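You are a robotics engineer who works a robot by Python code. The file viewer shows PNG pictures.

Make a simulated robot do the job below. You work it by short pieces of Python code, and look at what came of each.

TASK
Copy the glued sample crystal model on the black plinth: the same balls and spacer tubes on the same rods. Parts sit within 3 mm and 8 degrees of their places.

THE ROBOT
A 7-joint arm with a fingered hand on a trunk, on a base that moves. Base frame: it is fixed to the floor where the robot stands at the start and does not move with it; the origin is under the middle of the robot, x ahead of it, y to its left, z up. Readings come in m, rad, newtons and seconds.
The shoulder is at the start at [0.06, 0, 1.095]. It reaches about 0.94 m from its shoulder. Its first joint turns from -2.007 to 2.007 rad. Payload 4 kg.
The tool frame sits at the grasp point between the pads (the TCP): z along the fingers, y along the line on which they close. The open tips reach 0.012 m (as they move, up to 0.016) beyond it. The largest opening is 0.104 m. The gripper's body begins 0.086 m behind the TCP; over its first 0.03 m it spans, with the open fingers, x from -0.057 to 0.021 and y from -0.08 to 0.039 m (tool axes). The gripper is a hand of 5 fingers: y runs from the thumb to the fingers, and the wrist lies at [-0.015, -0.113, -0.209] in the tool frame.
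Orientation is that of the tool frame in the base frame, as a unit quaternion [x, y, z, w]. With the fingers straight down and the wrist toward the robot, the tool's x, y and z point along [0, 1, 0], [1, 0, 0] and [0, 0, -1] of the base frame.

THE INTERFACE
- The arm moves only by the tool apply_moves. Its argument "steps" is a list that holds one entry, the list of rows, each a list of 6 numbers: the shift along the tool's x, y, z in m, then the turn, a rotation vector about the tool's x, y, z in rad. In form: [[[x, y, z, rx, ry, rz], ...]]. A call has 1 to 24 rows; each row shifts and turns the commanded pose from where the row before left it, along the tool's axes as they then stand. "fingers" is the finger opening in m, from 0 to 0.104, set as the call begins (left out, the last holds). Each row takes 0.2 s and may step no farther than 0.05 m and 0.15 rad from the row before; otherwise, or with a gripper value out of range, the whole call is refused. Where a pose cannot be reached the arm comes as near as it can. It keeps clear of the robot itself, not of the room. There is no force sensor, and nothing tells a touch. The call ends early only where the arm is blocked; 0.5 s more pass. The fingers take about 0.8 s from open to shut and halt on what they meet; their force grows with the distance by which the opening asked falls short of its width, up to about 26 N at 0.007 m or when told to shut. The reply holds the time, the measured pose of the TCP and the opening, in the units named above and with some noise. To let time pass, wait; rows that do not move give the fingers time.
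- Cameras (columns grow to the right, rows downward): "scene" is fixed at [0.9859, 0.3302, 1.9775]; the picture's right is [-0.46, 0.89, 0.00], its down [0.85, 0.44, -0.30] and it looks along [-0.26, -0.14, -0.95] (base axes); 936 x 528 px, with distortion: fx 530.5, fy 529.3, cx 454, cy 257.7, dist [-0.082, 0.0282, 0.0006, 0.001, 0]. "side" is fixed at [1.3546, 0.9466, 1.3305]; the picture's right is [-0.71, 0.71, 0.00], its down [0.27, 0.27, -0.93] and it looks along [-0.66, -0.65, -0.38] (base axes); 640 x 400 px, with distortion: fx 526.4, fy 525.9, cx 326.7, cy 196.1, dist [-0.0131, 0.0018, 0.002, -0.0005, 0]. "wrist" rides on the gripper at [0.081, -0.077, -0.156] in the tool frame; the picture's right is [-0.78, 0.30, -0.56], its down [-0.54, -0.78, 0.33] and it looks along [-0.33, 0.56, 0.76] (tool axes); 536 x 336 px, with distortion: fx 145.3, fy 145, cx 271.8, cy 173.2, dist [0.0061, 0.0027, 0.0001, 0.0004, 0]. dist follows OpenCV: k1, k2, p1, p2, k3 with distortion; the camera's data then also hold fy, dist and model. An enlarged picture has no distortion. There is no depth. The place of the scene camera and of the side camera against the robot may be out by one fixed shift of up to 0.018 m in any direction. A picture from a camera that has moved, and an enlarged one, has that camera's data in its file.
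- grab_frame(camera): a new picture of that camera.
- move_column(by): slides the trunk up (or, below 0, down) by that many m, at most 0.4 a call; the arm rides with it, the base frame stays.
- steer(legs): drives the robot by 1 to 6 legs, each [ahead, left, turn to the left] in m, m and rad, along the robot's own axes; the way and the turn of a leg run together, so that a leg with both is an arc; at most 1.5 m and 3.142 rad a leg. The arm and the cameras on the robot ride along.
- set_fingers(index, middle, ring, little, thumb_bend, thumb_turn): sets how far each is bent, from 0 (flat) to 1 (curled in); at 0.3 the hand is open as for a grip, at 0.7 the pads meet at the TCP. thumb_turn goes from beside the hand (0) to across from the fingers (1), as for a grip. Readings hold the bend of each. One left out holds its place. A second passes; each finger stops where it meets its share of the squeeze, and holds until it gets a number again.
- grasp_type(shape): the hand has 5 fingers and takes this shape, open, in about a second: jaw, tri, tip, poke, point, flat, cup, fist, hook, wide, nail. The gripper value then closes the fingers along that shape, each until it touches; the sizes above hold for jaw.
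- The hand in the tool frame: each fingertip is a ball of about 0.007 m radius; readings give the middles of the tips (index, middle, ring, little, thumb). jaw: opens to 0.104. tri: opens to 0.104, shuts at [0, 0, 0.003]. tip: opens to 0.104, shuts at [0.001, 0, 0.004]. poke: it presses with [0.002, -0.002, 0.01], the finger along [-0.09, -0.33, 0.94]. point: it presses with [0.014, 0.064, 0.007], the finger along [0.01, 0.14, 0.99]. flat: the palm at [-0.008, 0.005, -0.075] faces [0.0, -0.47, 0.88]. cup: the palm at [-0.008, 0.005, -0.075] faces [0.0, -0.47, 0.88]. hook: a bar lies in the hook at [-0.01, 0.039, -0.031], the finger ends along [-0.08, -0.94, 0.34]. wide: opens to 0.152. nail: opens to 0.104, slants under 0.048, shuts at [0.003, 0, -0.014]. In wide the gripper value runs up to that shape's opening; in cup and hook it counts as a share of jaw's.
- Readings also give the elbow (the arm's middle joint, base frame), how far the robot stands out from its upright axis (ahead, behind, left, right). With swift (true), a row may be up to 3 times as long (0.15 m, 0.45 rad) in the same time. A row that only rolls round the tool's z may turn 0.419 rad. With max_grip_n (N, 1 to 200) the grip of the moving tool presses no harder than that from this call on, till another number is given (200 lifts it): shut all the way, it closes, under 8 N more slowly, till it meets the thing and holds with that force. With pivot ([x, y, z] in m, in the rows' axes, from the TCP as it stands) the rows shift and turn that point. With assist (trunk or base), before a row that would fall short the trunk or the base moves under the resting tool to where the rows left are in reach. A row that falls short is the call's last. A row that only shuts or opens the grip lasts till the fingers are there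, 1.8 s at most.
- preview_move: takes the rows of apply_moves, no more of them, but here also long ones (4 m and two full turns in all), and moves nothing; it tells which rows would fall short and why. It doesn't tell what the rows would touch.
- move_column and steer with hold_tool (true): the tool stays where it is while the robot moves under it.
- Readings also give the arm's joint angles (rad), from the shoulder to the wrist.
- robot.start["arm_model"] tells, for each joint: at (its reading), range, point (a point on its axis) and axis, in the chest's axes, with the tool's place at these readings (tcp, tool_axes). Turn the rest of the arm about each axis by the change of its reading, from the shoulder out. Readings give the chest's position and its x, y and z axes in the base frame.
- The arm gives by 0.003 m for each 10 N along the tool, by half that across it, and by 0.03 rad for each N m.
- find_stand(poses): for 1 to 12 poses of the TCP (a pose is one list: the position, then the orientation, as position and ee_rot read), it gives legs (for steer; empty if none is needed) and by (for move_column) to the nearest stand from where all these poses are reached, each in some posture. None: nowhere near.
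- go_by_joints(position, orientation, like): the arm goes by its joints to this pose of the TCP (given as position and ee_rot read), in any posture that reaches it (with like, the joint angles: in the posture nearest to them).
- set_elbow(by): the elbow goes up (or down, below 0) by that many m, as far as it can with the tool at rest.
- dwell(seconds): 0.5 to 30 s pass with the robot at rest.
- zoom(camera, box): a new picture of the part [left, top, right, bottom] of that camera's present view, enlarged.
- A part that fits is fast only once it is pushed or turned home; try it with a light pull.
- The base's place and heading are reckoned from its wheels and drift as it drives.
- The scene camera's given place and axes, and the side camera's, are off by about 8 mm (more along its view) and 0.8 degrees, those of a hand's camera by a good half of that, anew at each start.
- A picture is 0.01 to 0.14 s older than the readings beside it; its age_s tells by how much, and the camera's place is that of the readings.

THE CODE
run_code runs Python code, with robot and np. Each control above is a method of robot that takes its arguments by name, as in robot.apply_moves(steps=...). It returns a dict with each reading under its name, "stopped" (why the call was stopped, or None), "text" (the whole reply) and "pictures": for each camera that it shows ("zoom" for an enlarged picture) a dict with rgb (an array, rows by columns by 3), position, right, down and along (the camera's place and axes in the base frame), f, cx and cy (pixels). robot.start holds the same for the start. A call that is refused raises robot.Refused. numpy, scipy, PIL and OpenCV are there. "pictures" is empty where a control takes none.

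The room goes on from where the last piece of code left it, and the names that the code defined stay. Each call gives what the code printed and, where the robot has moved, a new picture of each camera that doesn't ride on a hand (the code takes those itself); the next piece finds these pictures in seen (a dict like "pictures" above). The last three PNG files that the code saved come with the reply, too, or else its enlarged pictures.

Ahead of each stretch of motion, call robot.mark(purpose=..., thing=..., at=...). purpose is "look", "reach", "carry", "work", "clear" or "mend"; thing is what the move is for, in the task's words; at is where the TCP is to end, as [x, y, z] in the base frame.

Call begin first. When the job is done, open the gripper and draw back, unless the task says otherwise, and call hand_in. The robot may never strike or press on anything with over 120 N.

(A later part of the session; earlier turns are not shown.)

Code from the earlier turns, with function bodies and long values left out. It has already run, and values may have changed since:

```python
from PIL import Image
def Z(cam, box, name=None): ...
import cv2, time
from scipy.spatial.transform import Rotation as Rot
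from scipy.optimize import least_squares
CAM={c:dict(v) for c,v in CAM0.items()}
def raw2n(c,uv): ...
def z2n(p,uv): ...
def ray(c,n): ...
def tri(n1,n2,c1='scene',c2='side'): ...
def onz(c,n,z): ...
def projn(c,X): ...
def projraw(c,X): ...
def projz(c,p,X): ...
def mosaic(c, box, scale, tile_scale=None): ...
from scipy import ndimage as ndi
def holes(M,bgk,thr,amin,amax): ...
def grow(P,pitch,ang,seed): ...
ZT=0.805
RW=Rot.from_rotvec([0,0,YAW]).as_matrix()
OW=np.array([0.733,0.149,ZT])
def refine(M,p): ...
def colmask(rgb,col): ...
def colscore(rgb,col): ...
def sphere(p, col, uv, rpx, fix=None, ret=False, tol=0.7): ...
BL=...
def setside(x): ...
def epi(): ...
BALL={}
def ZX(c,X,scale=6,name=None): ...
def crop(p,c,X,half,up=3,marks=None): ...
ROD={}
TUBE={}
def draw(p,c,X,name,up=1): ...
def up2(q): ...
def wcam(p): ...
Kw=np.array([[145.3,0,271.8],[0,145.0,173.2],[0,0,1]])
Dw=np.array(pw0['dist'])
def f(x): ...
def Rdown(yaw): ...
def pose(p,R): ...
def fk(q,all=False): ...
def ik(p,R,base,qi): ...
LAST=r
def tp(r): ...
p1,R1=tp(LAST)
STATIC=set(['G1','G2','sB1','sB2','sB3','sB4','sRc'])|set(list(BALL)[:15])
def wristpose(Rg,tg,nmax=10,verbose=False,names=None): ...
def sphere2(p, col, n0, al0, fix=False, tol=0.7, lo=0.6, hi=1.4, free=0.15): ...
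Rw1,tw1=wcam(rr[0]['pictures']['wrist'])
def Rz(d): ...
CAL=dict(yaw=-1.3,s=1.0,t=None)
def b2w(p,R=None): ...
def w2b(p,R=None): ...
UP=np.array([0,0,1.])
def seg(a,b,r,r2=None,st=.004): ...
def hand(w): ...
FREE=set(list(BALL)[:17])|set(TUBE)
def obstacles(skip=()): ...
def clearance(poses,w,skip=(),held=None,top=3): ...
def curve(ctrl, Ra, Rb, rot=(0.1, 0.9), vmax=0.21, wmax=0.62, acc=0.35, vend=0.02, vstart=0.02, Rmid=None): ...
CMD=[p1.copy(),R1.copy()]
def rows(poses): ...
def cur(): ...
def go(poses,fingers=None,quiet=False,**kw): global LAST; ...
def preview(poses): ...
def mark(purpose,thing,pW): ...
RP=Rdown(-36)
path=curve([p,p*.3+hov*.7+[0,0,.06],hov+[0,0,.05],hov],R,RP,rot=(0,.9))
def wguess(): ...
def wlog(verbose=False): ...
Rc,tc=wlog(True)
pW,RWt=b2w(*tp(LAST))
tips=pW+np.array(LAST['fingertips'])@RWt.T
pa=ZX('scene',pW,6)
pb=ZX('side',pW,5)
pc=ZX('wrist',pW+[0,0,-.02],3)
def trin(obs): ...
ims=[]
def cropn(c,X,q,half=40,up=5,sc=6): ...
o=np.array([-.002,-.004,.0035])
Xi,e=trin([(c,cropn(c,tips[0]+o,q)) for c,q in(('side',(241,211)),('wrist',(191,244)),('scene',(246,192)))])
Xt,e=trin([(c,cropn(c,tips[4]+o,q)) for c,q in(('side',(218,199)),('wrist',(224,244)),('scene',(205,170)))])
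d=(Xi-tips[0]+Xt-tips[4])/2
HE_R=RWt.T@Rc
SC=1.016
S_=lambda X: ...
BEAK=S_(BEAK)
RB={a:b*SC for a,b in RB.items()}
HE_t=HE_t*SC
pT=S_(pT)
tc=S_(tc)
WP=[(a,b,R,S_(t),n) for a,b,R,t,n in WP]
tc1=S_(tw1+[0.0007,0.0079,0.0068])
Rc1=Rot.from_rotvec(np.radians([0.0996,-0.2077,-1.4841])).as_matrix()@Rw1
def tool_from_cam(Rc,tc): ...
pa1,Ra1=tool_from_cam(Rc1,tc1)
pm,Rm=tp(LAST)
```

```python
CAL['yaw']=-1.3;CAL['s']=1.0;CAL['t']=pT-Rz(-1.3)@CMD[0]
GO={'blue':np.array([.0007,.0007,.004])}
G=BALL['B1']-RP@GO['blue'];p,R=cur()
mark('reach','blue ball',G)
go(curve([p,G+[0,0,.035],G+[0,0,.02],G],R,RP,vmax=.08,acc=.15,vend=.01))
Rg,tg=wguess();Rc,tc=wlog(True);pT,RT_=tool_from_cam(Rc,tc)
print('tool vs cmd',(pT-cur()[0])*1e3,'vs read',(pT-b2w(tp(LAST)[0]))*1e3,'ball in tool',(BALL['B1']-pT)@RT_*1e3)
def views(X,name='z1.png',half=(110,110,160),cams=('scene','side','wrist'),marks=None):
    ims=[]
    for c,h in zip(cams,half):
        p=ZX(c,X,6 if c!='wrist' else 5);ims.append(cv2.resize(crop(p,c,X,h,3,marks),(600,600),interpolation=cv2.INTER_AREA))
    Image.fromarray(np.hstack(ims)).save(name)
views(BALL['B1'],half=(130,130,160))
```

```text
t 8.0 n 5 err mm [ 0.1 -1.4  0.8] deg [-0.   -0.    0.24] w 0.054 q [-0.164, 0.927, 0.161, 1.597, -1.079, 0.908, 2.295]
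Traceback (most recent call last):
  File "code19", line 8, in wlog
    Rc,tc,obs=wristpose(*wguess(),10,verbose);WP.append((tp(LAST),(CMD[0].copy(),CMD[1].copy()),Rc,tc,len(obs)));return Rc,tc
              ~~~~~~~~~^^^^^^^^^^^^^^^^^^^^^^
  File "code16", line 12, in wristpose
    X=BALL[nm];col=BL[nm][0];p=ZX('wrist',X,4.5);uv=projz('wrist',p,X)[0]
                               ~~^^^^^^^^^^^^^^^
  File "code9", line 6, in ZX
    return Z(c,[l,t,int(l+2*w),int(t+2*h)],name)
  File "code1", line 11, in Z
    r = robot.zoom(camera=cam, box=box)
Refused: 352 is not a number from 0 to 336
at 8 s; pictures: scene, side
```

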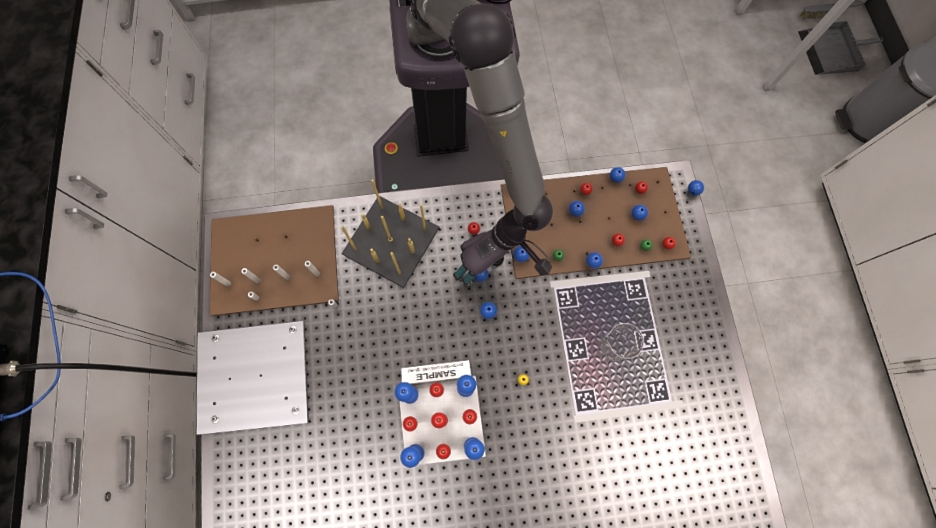

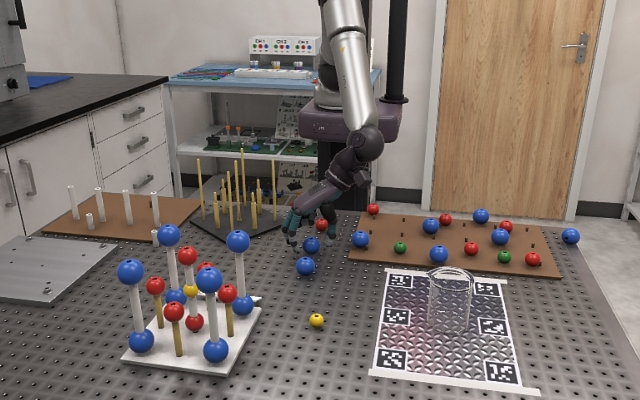

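```python
def ZX(c,X,scale=6,name=None):
    W,H={'scene':(936,528),'side':(640,400),'wrist':(536,336)}[c]
    if c=='wrist': scale=scale*536/640
    u,v=projraw(c,X)[0];w,h=W/scale/2,H/scale/2
    l=int(np.clip(round(u-w),0,W-2*w));t=int(np.clip(round(v-h),0,H-2*h))
    return Z(c,[l,t,int(l+2*w),int(t+2*h)],name)
def views(X,name='z1.png',half=(110,110,160),cams=('scene','side','wrist'),marks=None):
    ims=[]
    for c,h in zip(cams,half):
        p=ZX(c,X,6 if c!='wrist' else 5);ims.append(cv2.resize(crop(p,c,X,h,3,marks),(600,600),interpolation=cv2.INTER_AREA))
    Image.fromarray(np.hstack(ims)).save(name)
Rg,tg=wguess();Rc,tc=wlog(True);pT,RT_=tool_from_cam(Rc,tc)
print('tool vs cmd',(pT-cur()[0])*1e3,'vs read',(pT-b2w(tp(LAST)[0]))*1e3,'ball in tool',(BALL['B1']-pT)@RT_*1e3,np.degrees(Rot.from_matrix(RT_@cur()[1].T).as_rotvec()))
views(BALL['B1'],half=(130,130,160))
```

```text
{'B3': 0.13, 'B2': 0.42, 'B1': 0.27, 'Y': 0.1}
tool vs cmd [-1.0858  0.1829  0.5601] vs read [-1.1749  1.621  -0.2633] ball in tool [1.1875 1.6983 4.5562] [0.0121 0.1064 0.2366]
at 8 s; pictures: z1.png
```

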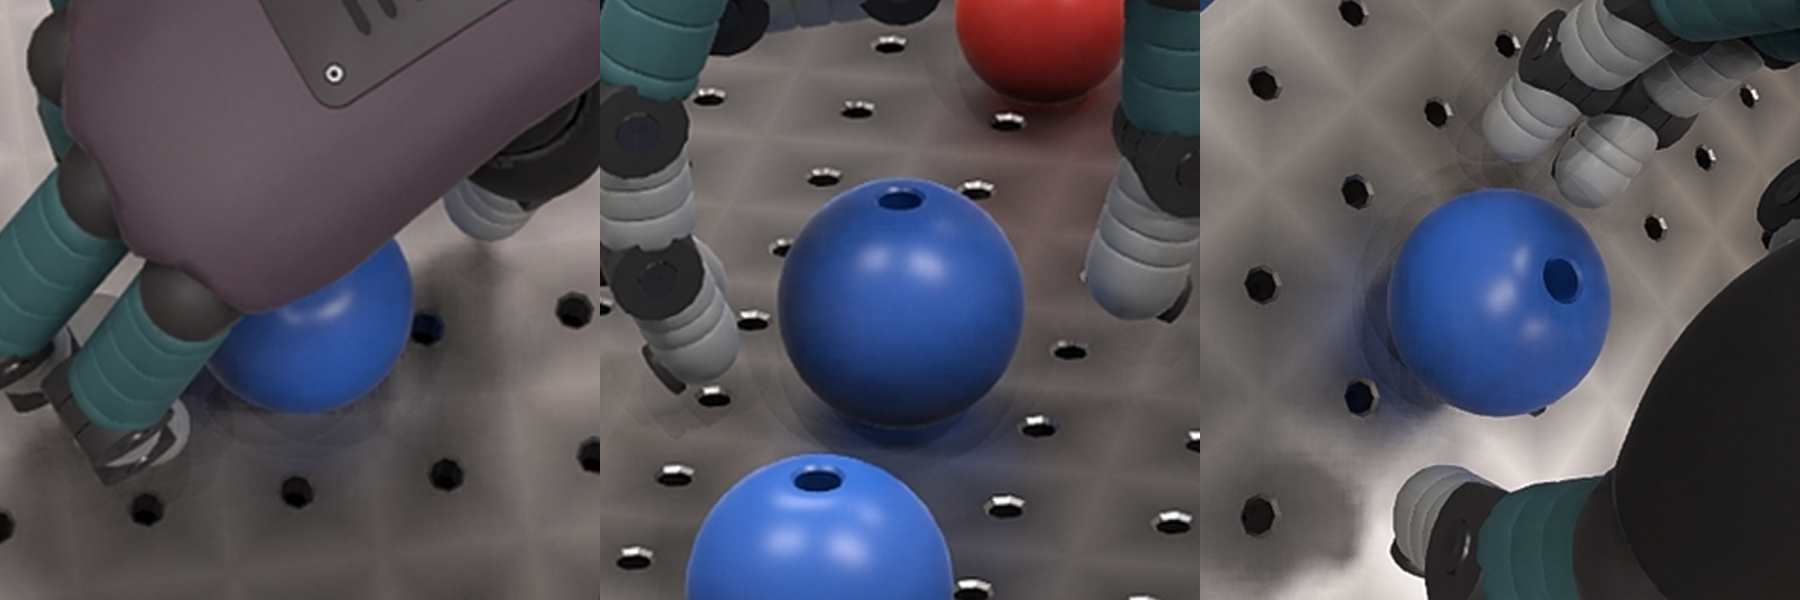

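```python
PITCH=.0254
def gridobs(p):
    g=p['rgb'].astype(np.float32).mean(2);sat=p['rgb'].max(2).astype(int)-p['rgb'].min(2)
    ii,jj=np.meshgrid(np.arange(-10,22),np.arange(-27,24));X=OW+np.c_[ii.ravel()*PITCH,jj.ravel()*PITCH,np.zeros(ii.size)]@RW.T
    Y=(X-CAM['wrist']['t'])@CAM['wrist']['R'];dist=np.linalg.norm(Y,axis=1);el=(CAM['wrist']['t'][2]-ZT)/dist
    ok=(Y[:,2]>.05)&(el>.5);X=X[ok];uv=projz('wrist',p,X);H,W=g.shape
    ok=(uv[:,0]>14)&(uv[:,0]<W-14)&(uv[:,1]>14)&(uv[:,1]<H-14);out=[]
    a=np.arange(-7,7.01,.25)*1e-3;gx,gy=np.meshgrid(a,a);rr=np.hypot(gx,gy)
    for x in X[ok]:
        Q=x+np.c_[gx.ravel(),gy.ravel(),np.zeros(gx.size)];q=projz('wrist',p,Q)
        v=ndi.map_coordinates(g,[q[:,1],q[:,0]],order=1,mode='nearest').reshape(gx.shape);s=ndi.map_coordinates(sat.astype(np.float32),[q[:,1],q[:,0]],order=1,mode='nearest').reshape(gx.shape)
        ring=rr>.006;bg=np.median(v[ring])
        if bg<45 or v[ring].std()>.12*bg or s[ring].max()>.3*bg: continue
        m=ndi.binary_fill_holes(ndi.binary_closing(v<.62*bg,iterations=2));lab,n=ndi.label(m)
        if n==0: continue
        m=lab==1+np.argmax(ndi.sum(m,lab,range(1,n+1)));ar=m.sum()*.0625
        if not 21<ar<34: continue
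        cx,cy=gx[m].mean(),gy[m].mean();ev=np.linalg.eigvalsh(np.cov(gx[m],gy[m]))
        if ev[1]/ev[0]>1.3: continue
        out.append((x,projn('wrist',x+[cx,cy,0])[0],ar))
    return out
def wristpose2(Rg,tg,verbose=False,balls=6):
    CAM['wrist']=dict(R=Rg,t=tg,K=Kw,dist=Dw);bo={}
    ps=[Z('wrist',b) for b in ([40,20,250,150],[40,150,250,280],[170,60,380,190],[150,170,360,300])]
    if balls:
        try: _,_,bo=wristpose(Rg,tg,balls)
        except Exception as e: pass
        if len(bo)<4: CAM['wrist'].update(R=Rg,t=tg)
    R,t=CAM['wrist']['R'],CAM['wrist']['t']
    for it in range(2):
        go_=sum([gridobs(p) for p in ps],[])
        X=np.array([o[0] for o in go_]+[BALL[nm] for nm in bo]);n=np.array([o[1] for o in go_]+[s['n'] for s in bo.values()]);wt=np.r_[np.ones(len(go_)),2*np.ones(len(bo))]
        D=np.c_[n,np.ones(len(n))];D/=np.linalg.norm(D,axis=1)[:,None]
        def f(x):
            Y=(X-t-x[3:])@(Rot.from_rotvec(x[:3]).as_matrix()@R);return np.r_[((Y/np.linalg.norm(Y,axis=1)[:,None]-D)*1000*wt[:,None]).ravel(),x[:3]*30,x[3:]*100]
        s=least_squares(f,np.zeros(6),loss='soft_l1',f_scale=.4);R=Rot.from_rotvec(s.x[:3]).as_matrix()@R;t=t+s.x[3:];CAM['wrist'].update(R=R,t=t)
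    e=np.linalg.norm(s.fun[:-6].reshape(-1,3),axis=1)/wt
    if verbose: print('holes',len(go_),'med mrad %.2f'%np.median(e[:len(go_)]),'area %.1f'%np.median([o[2] for o in go_]),'balls',e[len(go_):].round(2))
    return R,t
t0=time.time()
for b in (6,0):
    Rc,tc=wristpose2(*wguess(),True,b);pT,RT_=tool_from_cam(Rc,tc)
    print('tool vs cmd',(pT-cur()[0])*1e3,'ball in tool',(BALL['B1']-pT)@RT_*1e3,np.degrees(Rot.from_matrix(RT_@cur()[1].T).as_rotvec()),time.time()-t0)
Image.fromarray(np.zeros((8,8,3),np.uint8)).save('z1.png')
```

```text
holes 46 med mrad 0.49 area 31.4 balls [0.75 0.73 0.2  0.02]
tool vs cmd [-1.0723  0.0903  0.4928] ball in tool [1.2514 1.6398 4.4874] [0.0908 0.1518 0.2474] 4.939451456069946
holes 46 med mrad 0.60 area 31.4 balls []
tool vs cmd [-1.0313  0.0438  0.5289] ball in tool [1.2651 1.586  4.5215] [0.1333 0.2171 0.2634] 7.258560657501221
at 8 s; pictures: z1.png
```

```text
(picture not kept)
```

```python
def hole(p,c,X,r,axis=UP,rh=.0036):
    # centre of the bore's mouth, as a direction from the ball's centre
    g=p['rgb'].astype(np.float32).max(2);ax=np.array(axis,float)
    v=CAM[c]['t']-X;v/=np.linalg.norm(v)
    h=np.sqrt(r*r-.0045**2)
    def pts(ax,rad,hh=h):
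        e1=np.cross(ax,[1,.2,0.1]);e1/=np.linalg.norm(e1);e2=np.cross(ax,e1);a=np.linspace(0,2*np.pi,48,endpoint=False)
        return X+hh*ax+rad*(np.cos(a)[:,None]*e1+np.sin(a)[:,None]*e2)
    gs=ndi.gaussian_filter(g,.7)
    def score(ax):
        qi=projz(c,p,pts(ax,rh-.0005));qo=projz(c,p,pts(ax,rh+.0009))
        a=ndi.map_coordinates(gs,[qi[:,1],qi[:,0]],order=1,mode='nearest');b=ndi.map_coordinates(gs,[qo[:,1],qo[:,0]],order=1,mode='nearest')
        return np.mean(np.tanh(2*(b-a)/(b+10)))
    for stp,n in((2.5,10),(.6,5),(.15,5)):
        e1=np.cross(ax,[1,.2,.1]);e1/=np.linalg.norm(e1);e2=np.cross(ax,e1);best=None
        for i in range(-n,n+1):
            for j in range(-n,n+1):
                a=ax+np.tan(np.radians(stp*i))*e1+np.tan(np.radians(stp*j))*e2;a/=np.linalg.norm(a);s=score(a)
                if best is None or s>best[0]: best=(s,a)
        ax=best[1]
    return ax,best[0]
def ballmeas(col,Xg,axis=UP,cams=('side','wrist','scene'),verbose=True,name='z1.png'):
    obs=[];ps={};r=RB[col]
    for c in cams:
        p=ZX(c,Xg,6 if c!='wrist' else 5);ps[c]=p;d=np.linalg.norm(Xg-CAM[c]['t'])
        s=sphere2(p,col,projn(c,Xg)[0],np.arcsin(r/d),fix=(c!='wrist'),free=.08)
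        if s and s['k']>(40 if c!='scene' else 50): obs.append((c,s['n']))
        if verbose and s: print(' ',c,s['k'],'rms %.2f'%s['rms'],'r %.2f'%(np.sin(s['al'])*d*1e3),end=';')
    X,e=trin(obs)
    A={c:hole(ps[c],c,X,r,axis) for c in cams}
    if verbose: print('\n  ball',X,e.round(2),{c:(np.degrees(a[:2]).round(1).tolist(),round(float(s),2)) for c,(a,s) in A.items()})
    if name:
        h=np.sqrt(r*r-.0045**2)
        Image.fromarray(np.hstack([cv2.resize(crop(ps[c],c,X,120 if c!='wrist' else 150,3,[X,X+h*A[c][0]]),(600,600),interpolation=cv2.INTER_AREA) for c in cams])).save(name)
    return X,A
X0,A0=ballmeas('blue',BALL['B1'],name=None)
p,R=cur();q=p+(BALL['B1']-RT_@GO['blue']-pT)
mark('reach','blue ball',q)
r=go([(q,R)]*4,fingers=0.0,max_grip_n=7);print(r['fingertips'],r['bend'])
FREE.discard('B1');STATIC.discard('B1')
Rc,tc=wristpose2(*wguess(),True,0);pT,RT_=tool_from_cam(Rc,tc);print('tool vs cmd',(pT-cur()[0])*1e3)
X,A=ballmeas('blue',BALL['B1']);print((X-X0)*1e3,'in tool',(X-pT)@RT_*1e3)
```

```text
side 137 rms 0.39 r 18.68;  wrist 167 rms 0.40 r 18.72;  scene 82 rms 0.21 r 18.68;
  ball [0.6719 0.2348 0.8233] [0.17 0.18 0.05] {'side': ([2.0, 2.8], 0.43), 'wrist': ([-0.7, 2.1], 0.6), 'scene': ([-16.0, 11.0], 0.2)}
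t 9.3 n 4 err mm [ 0.7 -1.4  1.6] deg [-0.05  0.1   0.24] w 0.0299 q [-0.162, 0.93, 0.159, 1.593, -1.079, 0.908, 2.292]
[[0.0087, 0.0199, 0.0036], [-0.0085, 0.0196, 0.0042], [-0.0251, -0.0072, -0.0561], [-0.0368, -0.0085, -0.0633], [-0.0005, -0.0252, 0.003]] [0.6, 0.6, 0.95, 0.97, 0.57, 1.0]
holes 49 med mrad 0.54 area 31.1 balls []
tool vs cmd [-0.5151  0.0198  0.6242]
  side 110 rms 0.46 r 18.68;  wrist 150 rms 0.44 r 18.79;  scene 66 rms 0.33 r 18.68;
  ball [0.6693 0.2363 0.8237] [0.43 0.46 0.15] {'side': ([1.5, 3.8], 0.42), 'wrist': ([0.4, 1.3], 0.6), 'scene': ([3.5, 4.4], 0.2)}
[-2.5906  1.5681  0.3717] in tool [ 0.2939 -2.8036  3.7775]
at 9 s; pictures: scene, side, z1.png
```

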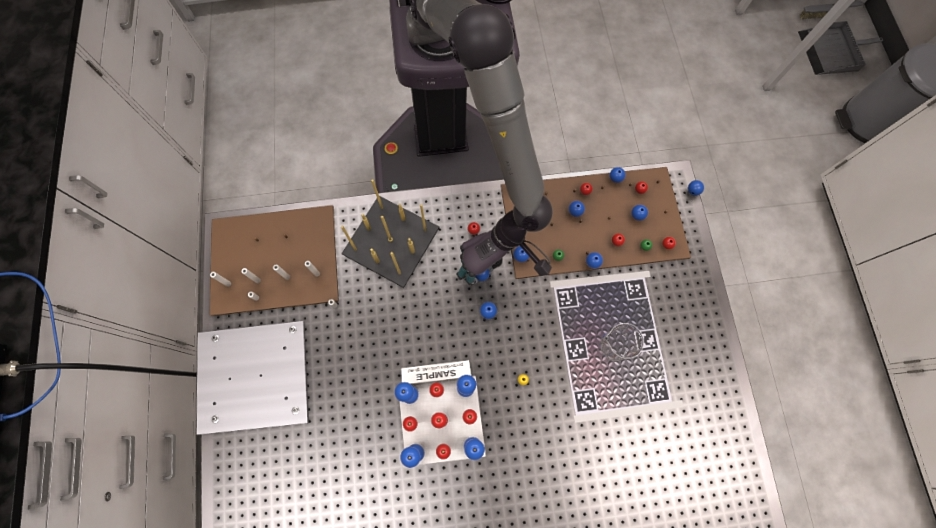

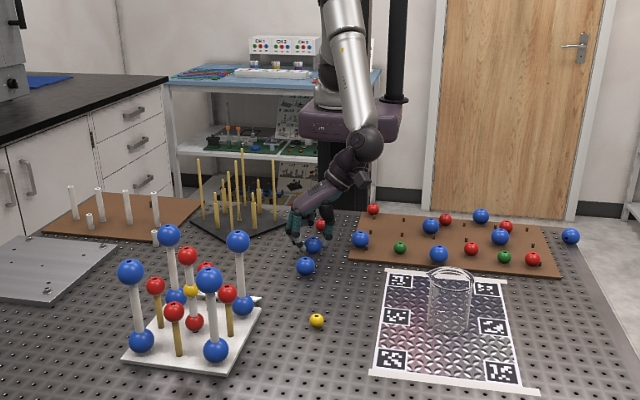

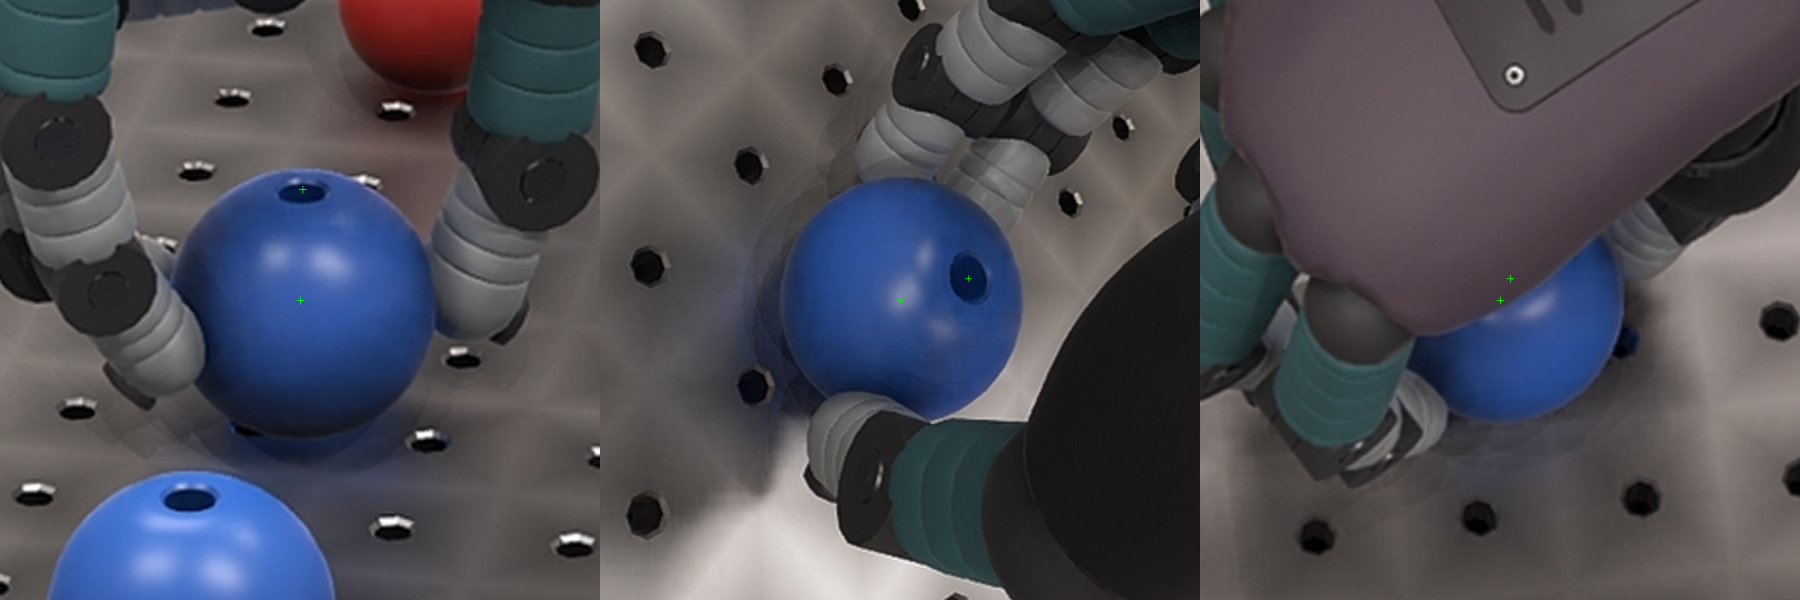

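```python
def hole_pt(p,c,X,r,axis=UP,dh=0.):
    ax,s=hole(p,c,X,r,axis);return projn(c,X+np.sqrt(r*r-.0045**2)*ax)[0],s
for nm in ['B2','B5','B7','R4','R5','Y']:
    col=BL[nm][0];X=BALL[nm];r=RB[col]
    ob=[(c,hole_pt(ZX(c,X),c,X,r)[0]) for c in('scene','side')]
    H,e=trin(ob);print(nm,(H-X)*1e3,e.round(2),'r',r*1e3,'h0',np.sqrt(r*r-.0045**2)*1e3)
# rod axes from their edges
def rodline(c,X,z0,z1,rad=.003):
    p=ZX(c,[X[0],X[1],(z0+z1)/2]);S=p['rgb'][...,0].astype(np.float32)-p['rgb'][...,2];out=[]
    v=np.array(X)-CAM[c]['t'];sd=np.cross(UP,v);sd/=np.linalg.norm(sd);o=np.arange(-.006,.006,.00005)
    for z in np.arange(z0,z1,.001):
        q=projz(c,p,np.array([X[0],X[1],z])+o[:,None]*sd);s=ndi.map_coordinates(S,[q[:,1],q[:,0]],order=1)
        g=ndi.gaussian_filter1d(s,5,order=1);a=np.argmax(g*(o<-.0015)*(o>-.0045));b=np.argmin(g*(o>.0015)*(o<.0045))
        if g[a]>1 and g[b]<-1: out.append((z,(o[a]+o[b])/2,o[b]-o[a]))
    return np.array(out),sd
for nm in ROD:
    X=ROD[nm];L=.05 if nm[0]!='e' else .018
    a,sa=rodline('side',X,X[2]-L,X[2]-.003);b,sb=rodline('scene',X,X[2]-L,X[2]-.006)
    print(nm,'side off %.2f w %.2f n %d'%(np.median(a[:,1])*1e3,np.median(a[:,2])*1e3,len(a)) if len(a) else None,'scene off %.2f w %.2f n %d'%(np.median(b[:,1])*1e3,np.median(b[:,2])*1e3,len(b)) if len(b) else None)
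Image.fromarray(np.hstack([np.vstack([crop(ZX(c,ROD[nm]),c,ROD[nm],20,5,ROD[nm]) for c in('scene','side')]) for nm in ROD])).save('z1.png')
```

```text
B2 [ 0.1531  0.1913 17.496 ] [0.08 0.08] r 18.684240000000003 h0 18.134244521832173
B5 [ 0.0831  0.1461 17.5267] [0.08 0.08] r 18.684240000000003 h0 18.134244521832173
B7 [ 0.0449  0.1627 17.3257] [0.05 0.05] r 18.684240000000003 h0 18.134244521832173
R4 [ 0.0209  0.1201 13.2003] [0.11 0.11] r 14.66088 h0 13.953186101188503
R5 [ 0.4424 -0.072  13.3225] [0.12 0.12] r 14.66088 h0 13.953186101188503
Y [0.0999 0.1851 9.8101] [0.01 0.01] r 11.724639999999999 h0 10.826688465528136
cW side off 0.25 w 6.00 n 48 scene off 0.42 w 5.95 n 45
cS side off -0.06 w 5.95 n 48 scene off 0.12 w 5.85 n 45
cN side off 0.20 w 6.05 n 48 scene off 0.20 w 5.90 n 45
cE side off 0.34 w 6.05 n 48 scene off 0.45 w 6.05 n 45
C side off 0.12 w 6.05 n 48 scene off 0.27 w 6.05 n 45
eSW side off 0.10 w 6.05 n 16 scene off 0.22 w 6.00 n 13
eNW side off 0.05 w 6.10 n 16 scene off 0.30 w 6.15 n 13
eSE side off 0.35 w 6.05 n 16 scene off 0.50 w 6.50 n 11
eNE side off 0.30 w 6.00 n 16 scene off 0.45 w 6.65 n 11
at 9 s; pictures: z1.png
```

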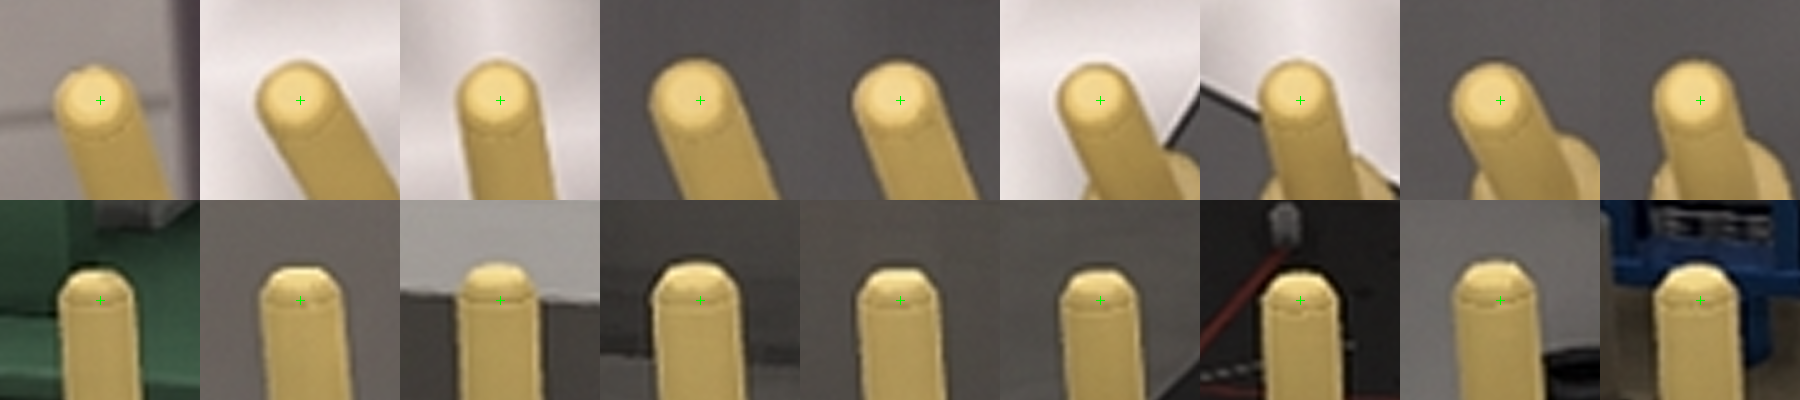

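```python
HM={'blue':.0175,'red':.01325,'yellow':.00985}
def rodtop(nm):
    X=ROD[nm];p=ZX('scene',X);im=crop(p,'scene',X,20,5).astype(np.float32)
    y=(im[...,0]-im[...,2]>45);g=im[...,1]*y;thr=np.percentile(g[70:130,70:130],95)-14
    lab,n=ndi.label(g>thr);m=lab==lab[95,96];cy,cx=ndi.center_of_mass(m)
    ns=projn('scene',X)[0]+(np.array([cx,cy])-100)/5/p['f']
    p=ZX('side',X);im=crop(p,'side',X,20,5).astype(np.float32);S=ndi.gaussian_filter1d((im[...,0]-im[...,2])[:,88:106].mean(1),3,order=1)
    top=40+np.argmax(S[40:85]);a,sd=rodline('side',X,X[2]-.015,X[2]-.002)
    nd=projn('side',X+sd*np.median(a[:,1]))[0]+np.array([0,top-100+7])/5/p['f']
    return tri(ns,nd)
RM={nm:rodtop(nm) for nm in ROD}
GP={'cW':(-1,-1),'cS':(1,-1),'cN':(-1,1),'cE':(1,1),'C':(0,0),'eSW':(0,-1),'eNW':(-1,0),'eSE':(1,0),'eNE':(0,1)}
def pat(x): return {nm:x[:2]+x[3]*(Rz(x[2])[:2,:2]@np.array(g,float)) for nm,g in GP.items()}
s=least_squares(lambda x:np.concatenate([(pat(x)[nm]-RM[nm][0][:2])*1e3 for nm in ROD]),[.693,.01,-1.2,.06]);print(s.x,s.fun.round(2))
for nm in ROD: print(nm,((RM[nm][0]-ROD[nm])*1e3).round(2),round(RM[nm][1]*1e3,2),round((RM[nm][0][2]-ZT)*1e3,2))
for nm,xy in pat(s.x).items():
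    ROD[nm]=np.r_[xy,np.mean([RM[n][0][2] for n in ROD if n[0]==nm[0]])]
PYAW=s.x[2]
def hole(p,c,X,col,axis=UP,rh=.0036,wide=True):
    g=p['rgb'].astype(np.float32).max(2);ax=np.array(axis,float);h=HM[col];gs=ndi.gaussian_filter(g,.7)
    a=np.linspace(0,2*np.pi,48,endpoint=False)
    def score(AX):
        e1=np.cross(AX,[1,.2,.1]);e1/=np.linalg.norm(e1,axis=1)[:,None];e2=np.cross(AX,e1)
        ring=np.cos(a)[None,:,None]*e1[:,None]+np.sin(a)[None,:,None]*e2[:,None];v=[]
        for rad in (rh-.0005,rh+.0009):
            q=projz(c,p,(X+h*AX[:,None]+rad*ring).reshape(-1,3));v.append(ndi.map_coordinates(gs,[q[:,1],q[:,0]],order=1,mode='nearest').reshape(len(AX),-1))
        return np.mean(np.tanh(2*(v[1]-v[0])/(v[1]+10)),axis=1)
    for stp,n in((2,12),(.5,6),(.12,6)):
        e1=np.cross(ax,[1,.2,.1]);e1/=np.linalg.norm(e1);e2=np.cross(ax,e1);i,j=np.meshgrid(*[np.tan(np.radians(stp*np.arange(-n,n+1)))]*2)
        AX=ax+i.reshape(-1,1)*e1+j.reshape(-1,1)*e2;AX/=np.linalg.norm(AX,axis=1)[:,None];sc=score(AX);ax=AX[np.argmax(sc)]
    return ax,sc.max()
def ballmeas(col,Xg,axis=UP,cams=('side','wrist','scene'),verbose=True,name='z1.png',extra=None):
    obs=[];ps={};r=RB[col];txt=''
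    for c in cams:
        p=ZX(c,Xg,6 if c!='wrist' else 5);ps[c]=p;d=np.linalg.norm(Xg-CAM[c]['t'])
        s=sphere2(p,col,projn(c,Xg)[0],np.arcsin(r/d),fix=(c!='wrist'),free=.08)
        if s and s['k']>(40 if c!='scene' else 50): obs.append((c,s['n']))
        if s: txt+=' %s k%d r%.2f;'%(c,s['k'],np.sin(s['al'])*d*1e3)
    X,e=trin(obs);A={}
    for c in cams:
        n=dict(obs).get(c);Xc=X if n is None else CAM[c]['t']+ray(c,n)[0]*np.linalg.norm(X-CAM[c]['t'])
        A[c]=hole(ps[c],c,Xc,col,axis)
    if verbose: print(txt,'ball',X,e.round(2),{c:(np.degrees(a[:2]).round(1).tolist(),round(float(s),2)) for c,(a,s) in A.items()})
    if name:
        Image.fromarray(np.hstack([cv2.resize(crop(ps[c],c,X,120 if c!='wrist' else 150,3,[X,X+HM[col]*A[c][0]]+(extra or [])),(600,600),interpolation=cv2.INTER_AREA) for c in cams])).save(name)
    return X,A
X,A=ballmeas('blue',X)
held=(X-pT)@RT_
p,R=cur();tgt=ROD['cN']+[0,0,RB['blue']+.006]-RP@held
path=curve([p,p+[0,0,.08],p*.7+tgt*.3+[0,0,.16],tgt+[0,0,.035],tgt],R,RP)
print(len(path),clearance(path,.03,held=np.array([[*held,RB['blue']]])),clearance([(tgt-[0,0,.065],RP)],.054,skip=['cN']))
```

```text
[ 0.6931  0.0098 -1.2489  0.06  ] [ 0.08  0.1   0.02 -0.09 -0.06  0.04 -0.03 -0.01  0.03  0.    0.11  0.04 -0.05  0.01 -0.03 -0.13 -0.07  0.04]
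cW [0.45 0.19 1.96] 0.17 162.68
cS [0.06 0.27 1.98] 0.29 162.89
cN [0.31 0.13 2.31] 0.08 162.95
cE [ 0.34 -0.01  2.3 ] 0.25 163.18
C [0.15 0.06 1.78] 0.14 158.7
eSW [0.09 0.   1.88] 0.22 98.38
eNW [-0.15 -0.25  1.58] 0.13 98.45
eSE [0.47 0.16 2.63] 0.3 98.59
eNE [ 0.25 -0.16  2.24] 0.21 98.61
Traceback (most recent call last):
  File "code28", line 48, in <module>
    X,A=ballmeas('blue',X)
        ~~~~~~~~^^^^^^^^^^
  File "code28", line 40, in ballmeas
    X,e=trin(obs);A={}
        ~~~~^^^^^
  File "code20", line 6, in trin
    X=np.linalg.solve(A,b);return X,np.array([np.linalg.norm(M@(X-t)) for M,t in L])*1e3
numpy.linalg.LinAlgError: Singular matrix
at 9 s; pictures: 225_zoom.png, 226_zoom.png, 227_zoom.png
```

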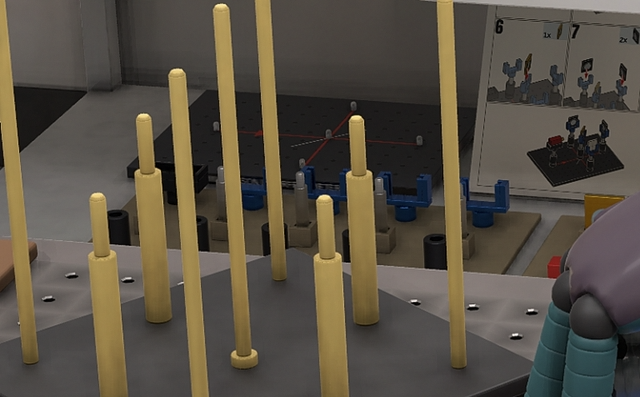

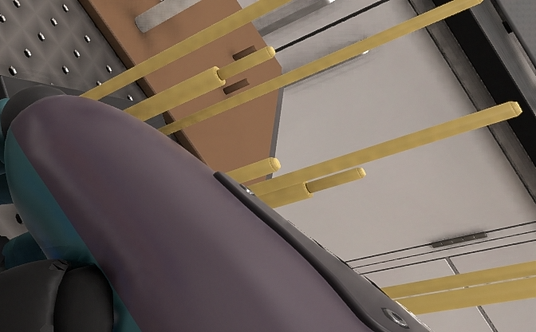

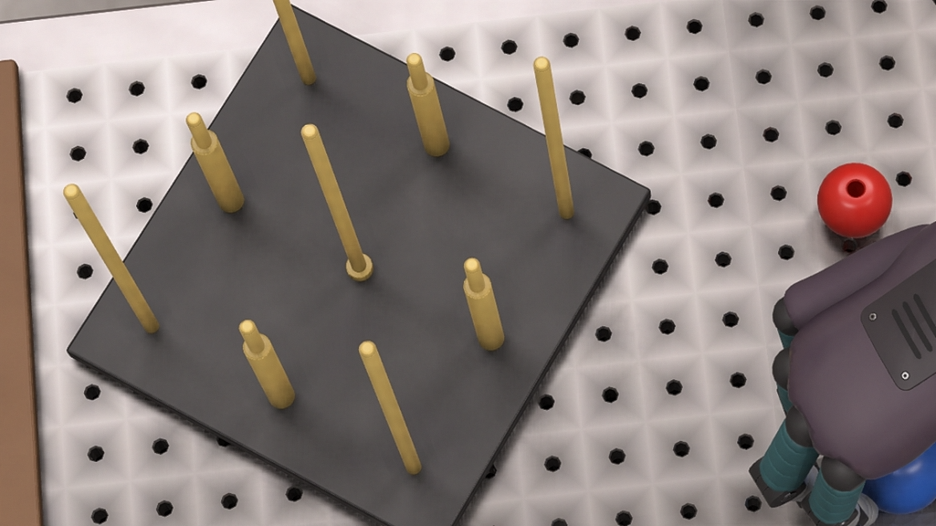

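```python
X,A=ballmeas('blue',np.array([0.6693,0.2363,0.8237]))
held=(X-pT)@RT_
p,R=cur();tgt=ROD['cN']+[0,0,RB['blue']+.006]-RP@held
path=curve([p,p+[0,0,.08],p*.7+tgt*.3+[0,0,.16],tgt+[0,0,.035],tgt],R,RP)
print(len(path),clearance(path,.03,held=np.array([[*held,RB['blue']]])),clearance([(tgt-[0,0,.065],RP)],.054,skip=['cN']))
print(np.array([q for q,_ in path]))
```

```text
side k110 r18.68; wrist k143 r18.66; scene k68 r18.68; ball [0.6693 0.2364 0.8237] [0.42 0.46 0.16] {'side': ([-0.1, 1.1], 0.43), 'wrist': ([-0.6, 1.2], 0.59), 'scene': ([6.2, 2.8], 0.2)}
10 [('cN', 3.0), ('table', 10.4), ('B3', 48.1)] [('C', 15.0), ('eNE', 24.3), ('eNW', 34.5)]
[[0.6719 0.2343 0.8379]
 [0.6716 0.2327 0.8628]
 [0.6703 0.2266 0.9007]
 [0.6676 0.214  0.9406]
 [0.6632 0.1939 0.977 ]
 [0.657  0.1646 1.0061]
 [0.6489 0.1271 1.0226]
 [0.6409 0.09   1.0223]
 [0.6369 0.0714 1.0072]
 [0.6365 0.0692 0.9964]]
at 9 s; pictures: z1.png
```

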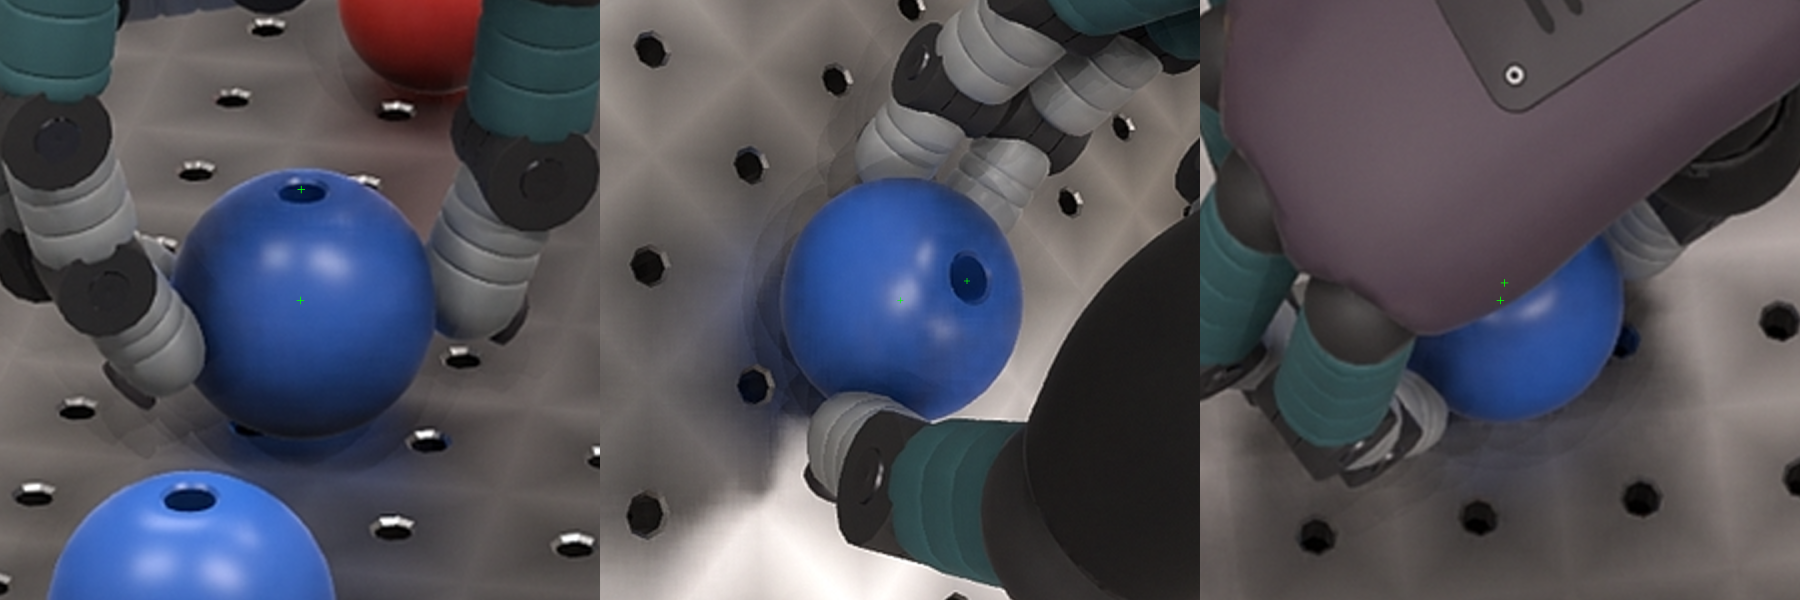

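```python
mark('carry','blue ball',tgt-[0,0,.06])
r=go(path);print(r['fingertips'][:2],r['fingertips'][4])
Rc,tc=wristpose2(*wguess(),True,6);pT,RT_=tool_from_cam(Rc,tc);print('tool vs cmd',(pT-cur()[0])*1e3,np.degrees(Rot.from_matrix(RT_@cur()[1].T).as_rotvec()))
X,A=ballmeas('blue',pT+RT_@held,extra=[ROD['cN']]);print('to rod',(X-ROD['cN'])*1e3,'in tool',(X-pT)@RT_*1e3)
```

```text
t 11.9 n 10 err mm [ 0.5 -1.8  1.6] deg [-0.05  0.1   0.24] w 0.0279 q [0.101, 0.272, 0.161, 2.066, -0.948, 0.845, 1.936]
[[0.0087, 0.0199, 0.0036], [-0.0088, 0.0203, 0.0047]] [-0.0002, -0.024, 0.0034]
holes 165 med mrad 0.20 area 30.4 balls [0.2  0.14 0.38]
tool vs cmd [ 1.0729 -0.2155 -0.1364] [0.0288 0.1867 0.2776]
 side k142 r18.68; wrist k151 r18.68; scene k114 r18.68; ball [0.6366 0.0695 0.9924] [0.08 0.23 0.17] {'side': ([-0.4, -0.1], 0.42), 'wrist': ([0.7, 1.1], 0.69), 'scene': ([0.6, 1.3], 0.76)}
to rod [ 2.2383 -1.6067 24.4638] in tool [-0.1213 -1.0479  3.8735]
at 12 s; pictures: scene, side, z1.png
```

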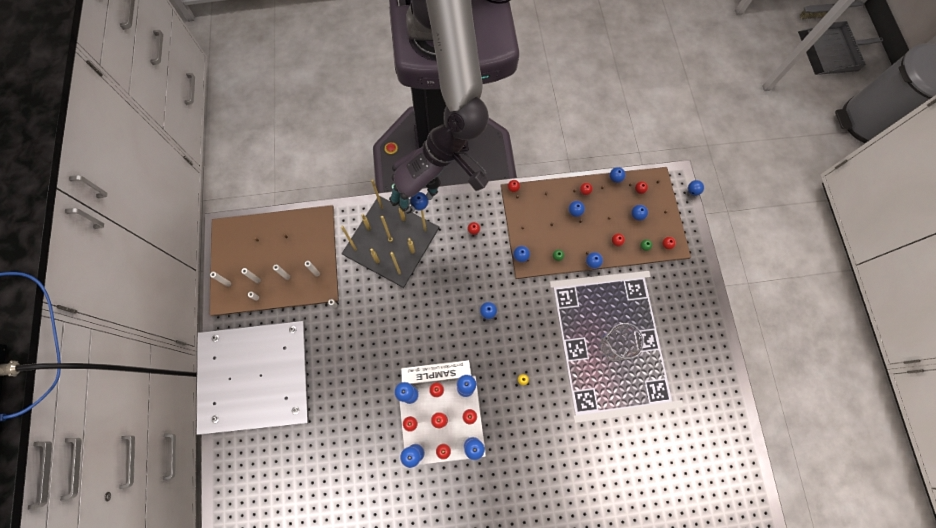

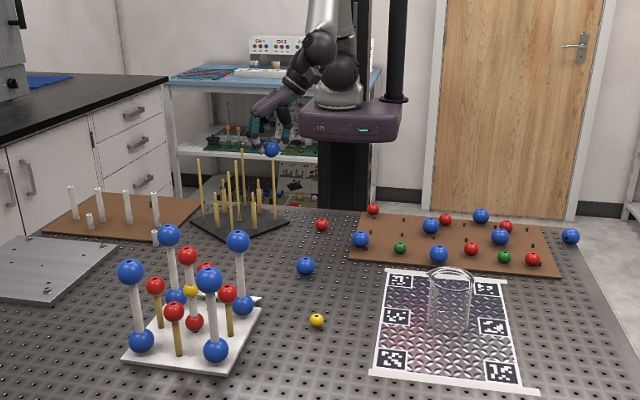

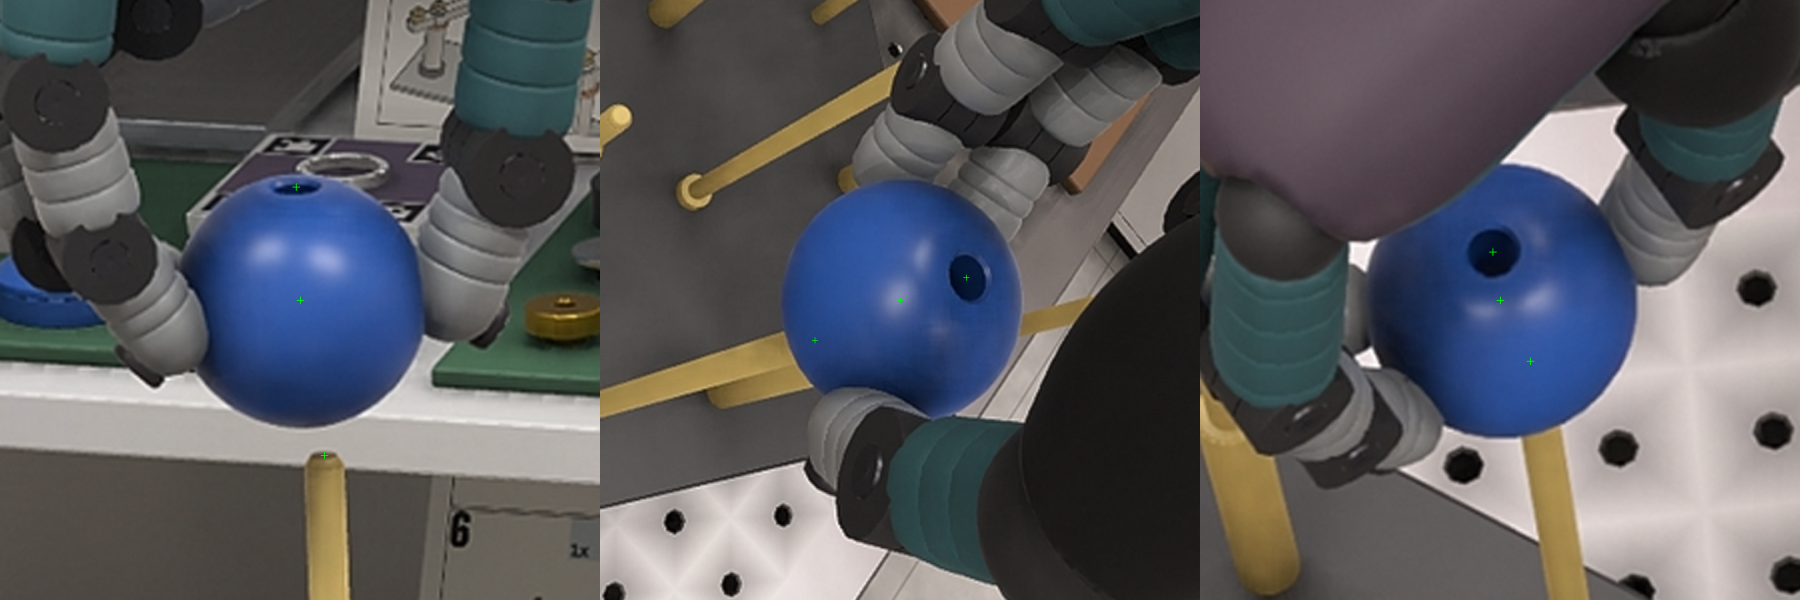

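```python
def align_rot(ax):
    v=np.cross(ax,UP);return Rot.from_rotvec(v/np.linalg.norm(v)*np.arccos(np.clip(ax@UP,-1,1))).as_matrix()
def avg_axis(A,thr=.5):
    v=[a*(s-.3) for c,(a,s) in A.items() if s>thr];v=np.sum(v,0);return v/np.linalg.norm(v)
ax=avg_axis(A);Q=align_rot(ax);p,R=cur()
def moved(Xn,X,Q,p,R): return Xn+Q@(p-X),Q@R
Xn=ROD['cN']+[0,0,.0195];q,Rn=moved(Xn,X,Q,p,R)
go([(q+[0,0,.003],Rn),(q,Rn)])
Rc,tc=wristpose2(*wguess(),True,0);pT,RT_=tool_from_cam(Rc,tc);print('tool vs cmd',(pT-cur()[0])*1e3,np.degrees(Rot.from_matrix(RT_@cur()[1].T).as_rotvec()))
X,A=ballmeas('blue',Xn,extra=[ROD['cN']]);print('to rod',(X-ROD['cN'])*1e3,'in tool',(X-pT)@RT_*1e3)
```

```text
t 12.8 n 2 err mm [ 1.  -0.9  2. ] deg [0.12 0.03 0.14] w 0.0279 q [0.096, 0.269, 0.157, 2.089, -0.967, 0.813, 1.977]
holes 160 med mrad 0.20 area 30.4 balls []
tool vs cmd [ 0.9403 -0.0289  0.4114] [0.0913 0.1417 0.2405]
 side k138 r18.68; wrist k153 r18.83; scene k115 r18.68; ball [0.6342 0.0713 0.9877] [0.19 0.33 0.18] {'side': ([-1.2, -2.2], 0.44), 'wrist': ([0.0, -0.1], 0.71), 'scene': ([0.0, -0.2], 0.75)}
to rod [-0.1975  0.1584 19.8182] in tool [-0.1902 -1.0827  4.0942]
at 13 s; pictures: scene, side, z1.png
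```

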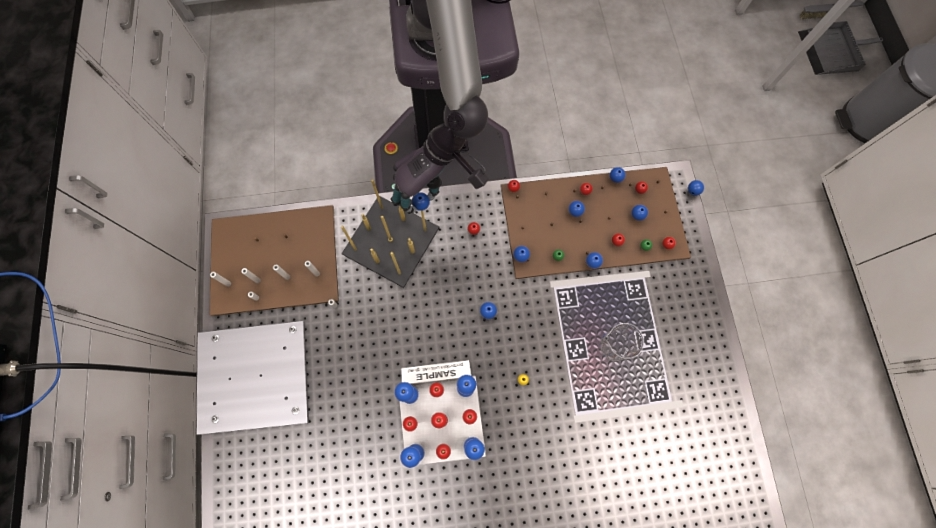

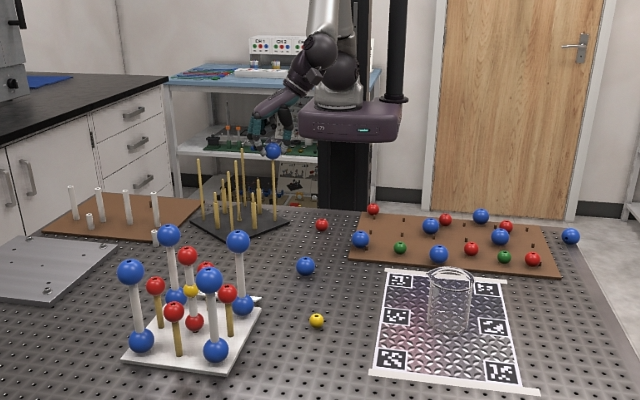

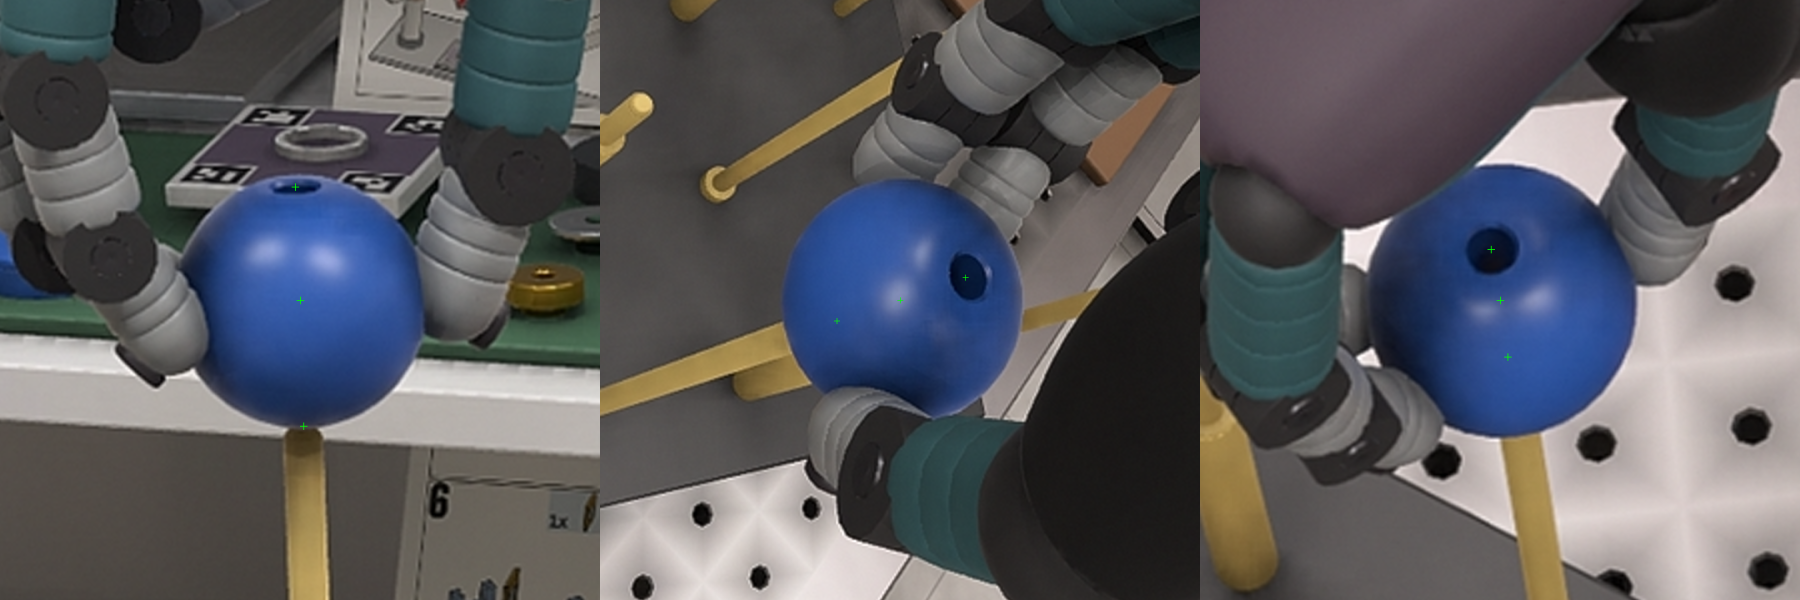

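```python
p,R=cur();d=np.r_[(ROD['cN']-X)[:2],0]
go([(p+d-[0,0,z],R) for z in (.003,.008,.016,.028,.042,.055,.063,.065)])
Rc,tc=wristpose2(*wguess(),True,0);pT,RT_=tool_from_cam(Rc,tc);print('tool vs cmd',(pT-cur()[0])*1e3,np.degrees(Rot.from_matrix(RT_@cur()[1].T).as_rotvec()))
X,A=ballmeas('blue',X+d-[0,0,.065],extra=[ROD['cN']]);print('to rod',(X-ROD['cN'])*1e3,'in tool',(X-pT)@RT_*1e3)
```

```text
t 14.8 n 8 err mm [ 0.6 -1.3  1.9] deg [0.12 0.03 0.14] w 0.0272 q [0.075, 0.435, 0.134, 2.126, -1.171, 0.719, 2.238]
holes 120 med mrad 0.23 area 30.7 balls []
tool vs cmd [ 1.0556 -0.4803  0.2471] [0.2018 0.1455 0.1958]
 side k126 r18.68; wrist k140 r18.76; scene k105 r18.68; ball [0.6345 0.071  0.9226] [0.19 0.25 0.08] {'side': ([0.0, -0.7], 0.22), 'wrist': ([-0.1, -0.3], 0.23), 'scene': ([1.2, 0.2], 0.22)}
to rod [  0.153   -0.1967 -45.3398] in tool [ 0.0315 -1.1961  4.0955]
at 15 s; pictures: scene, side, z1.png
```

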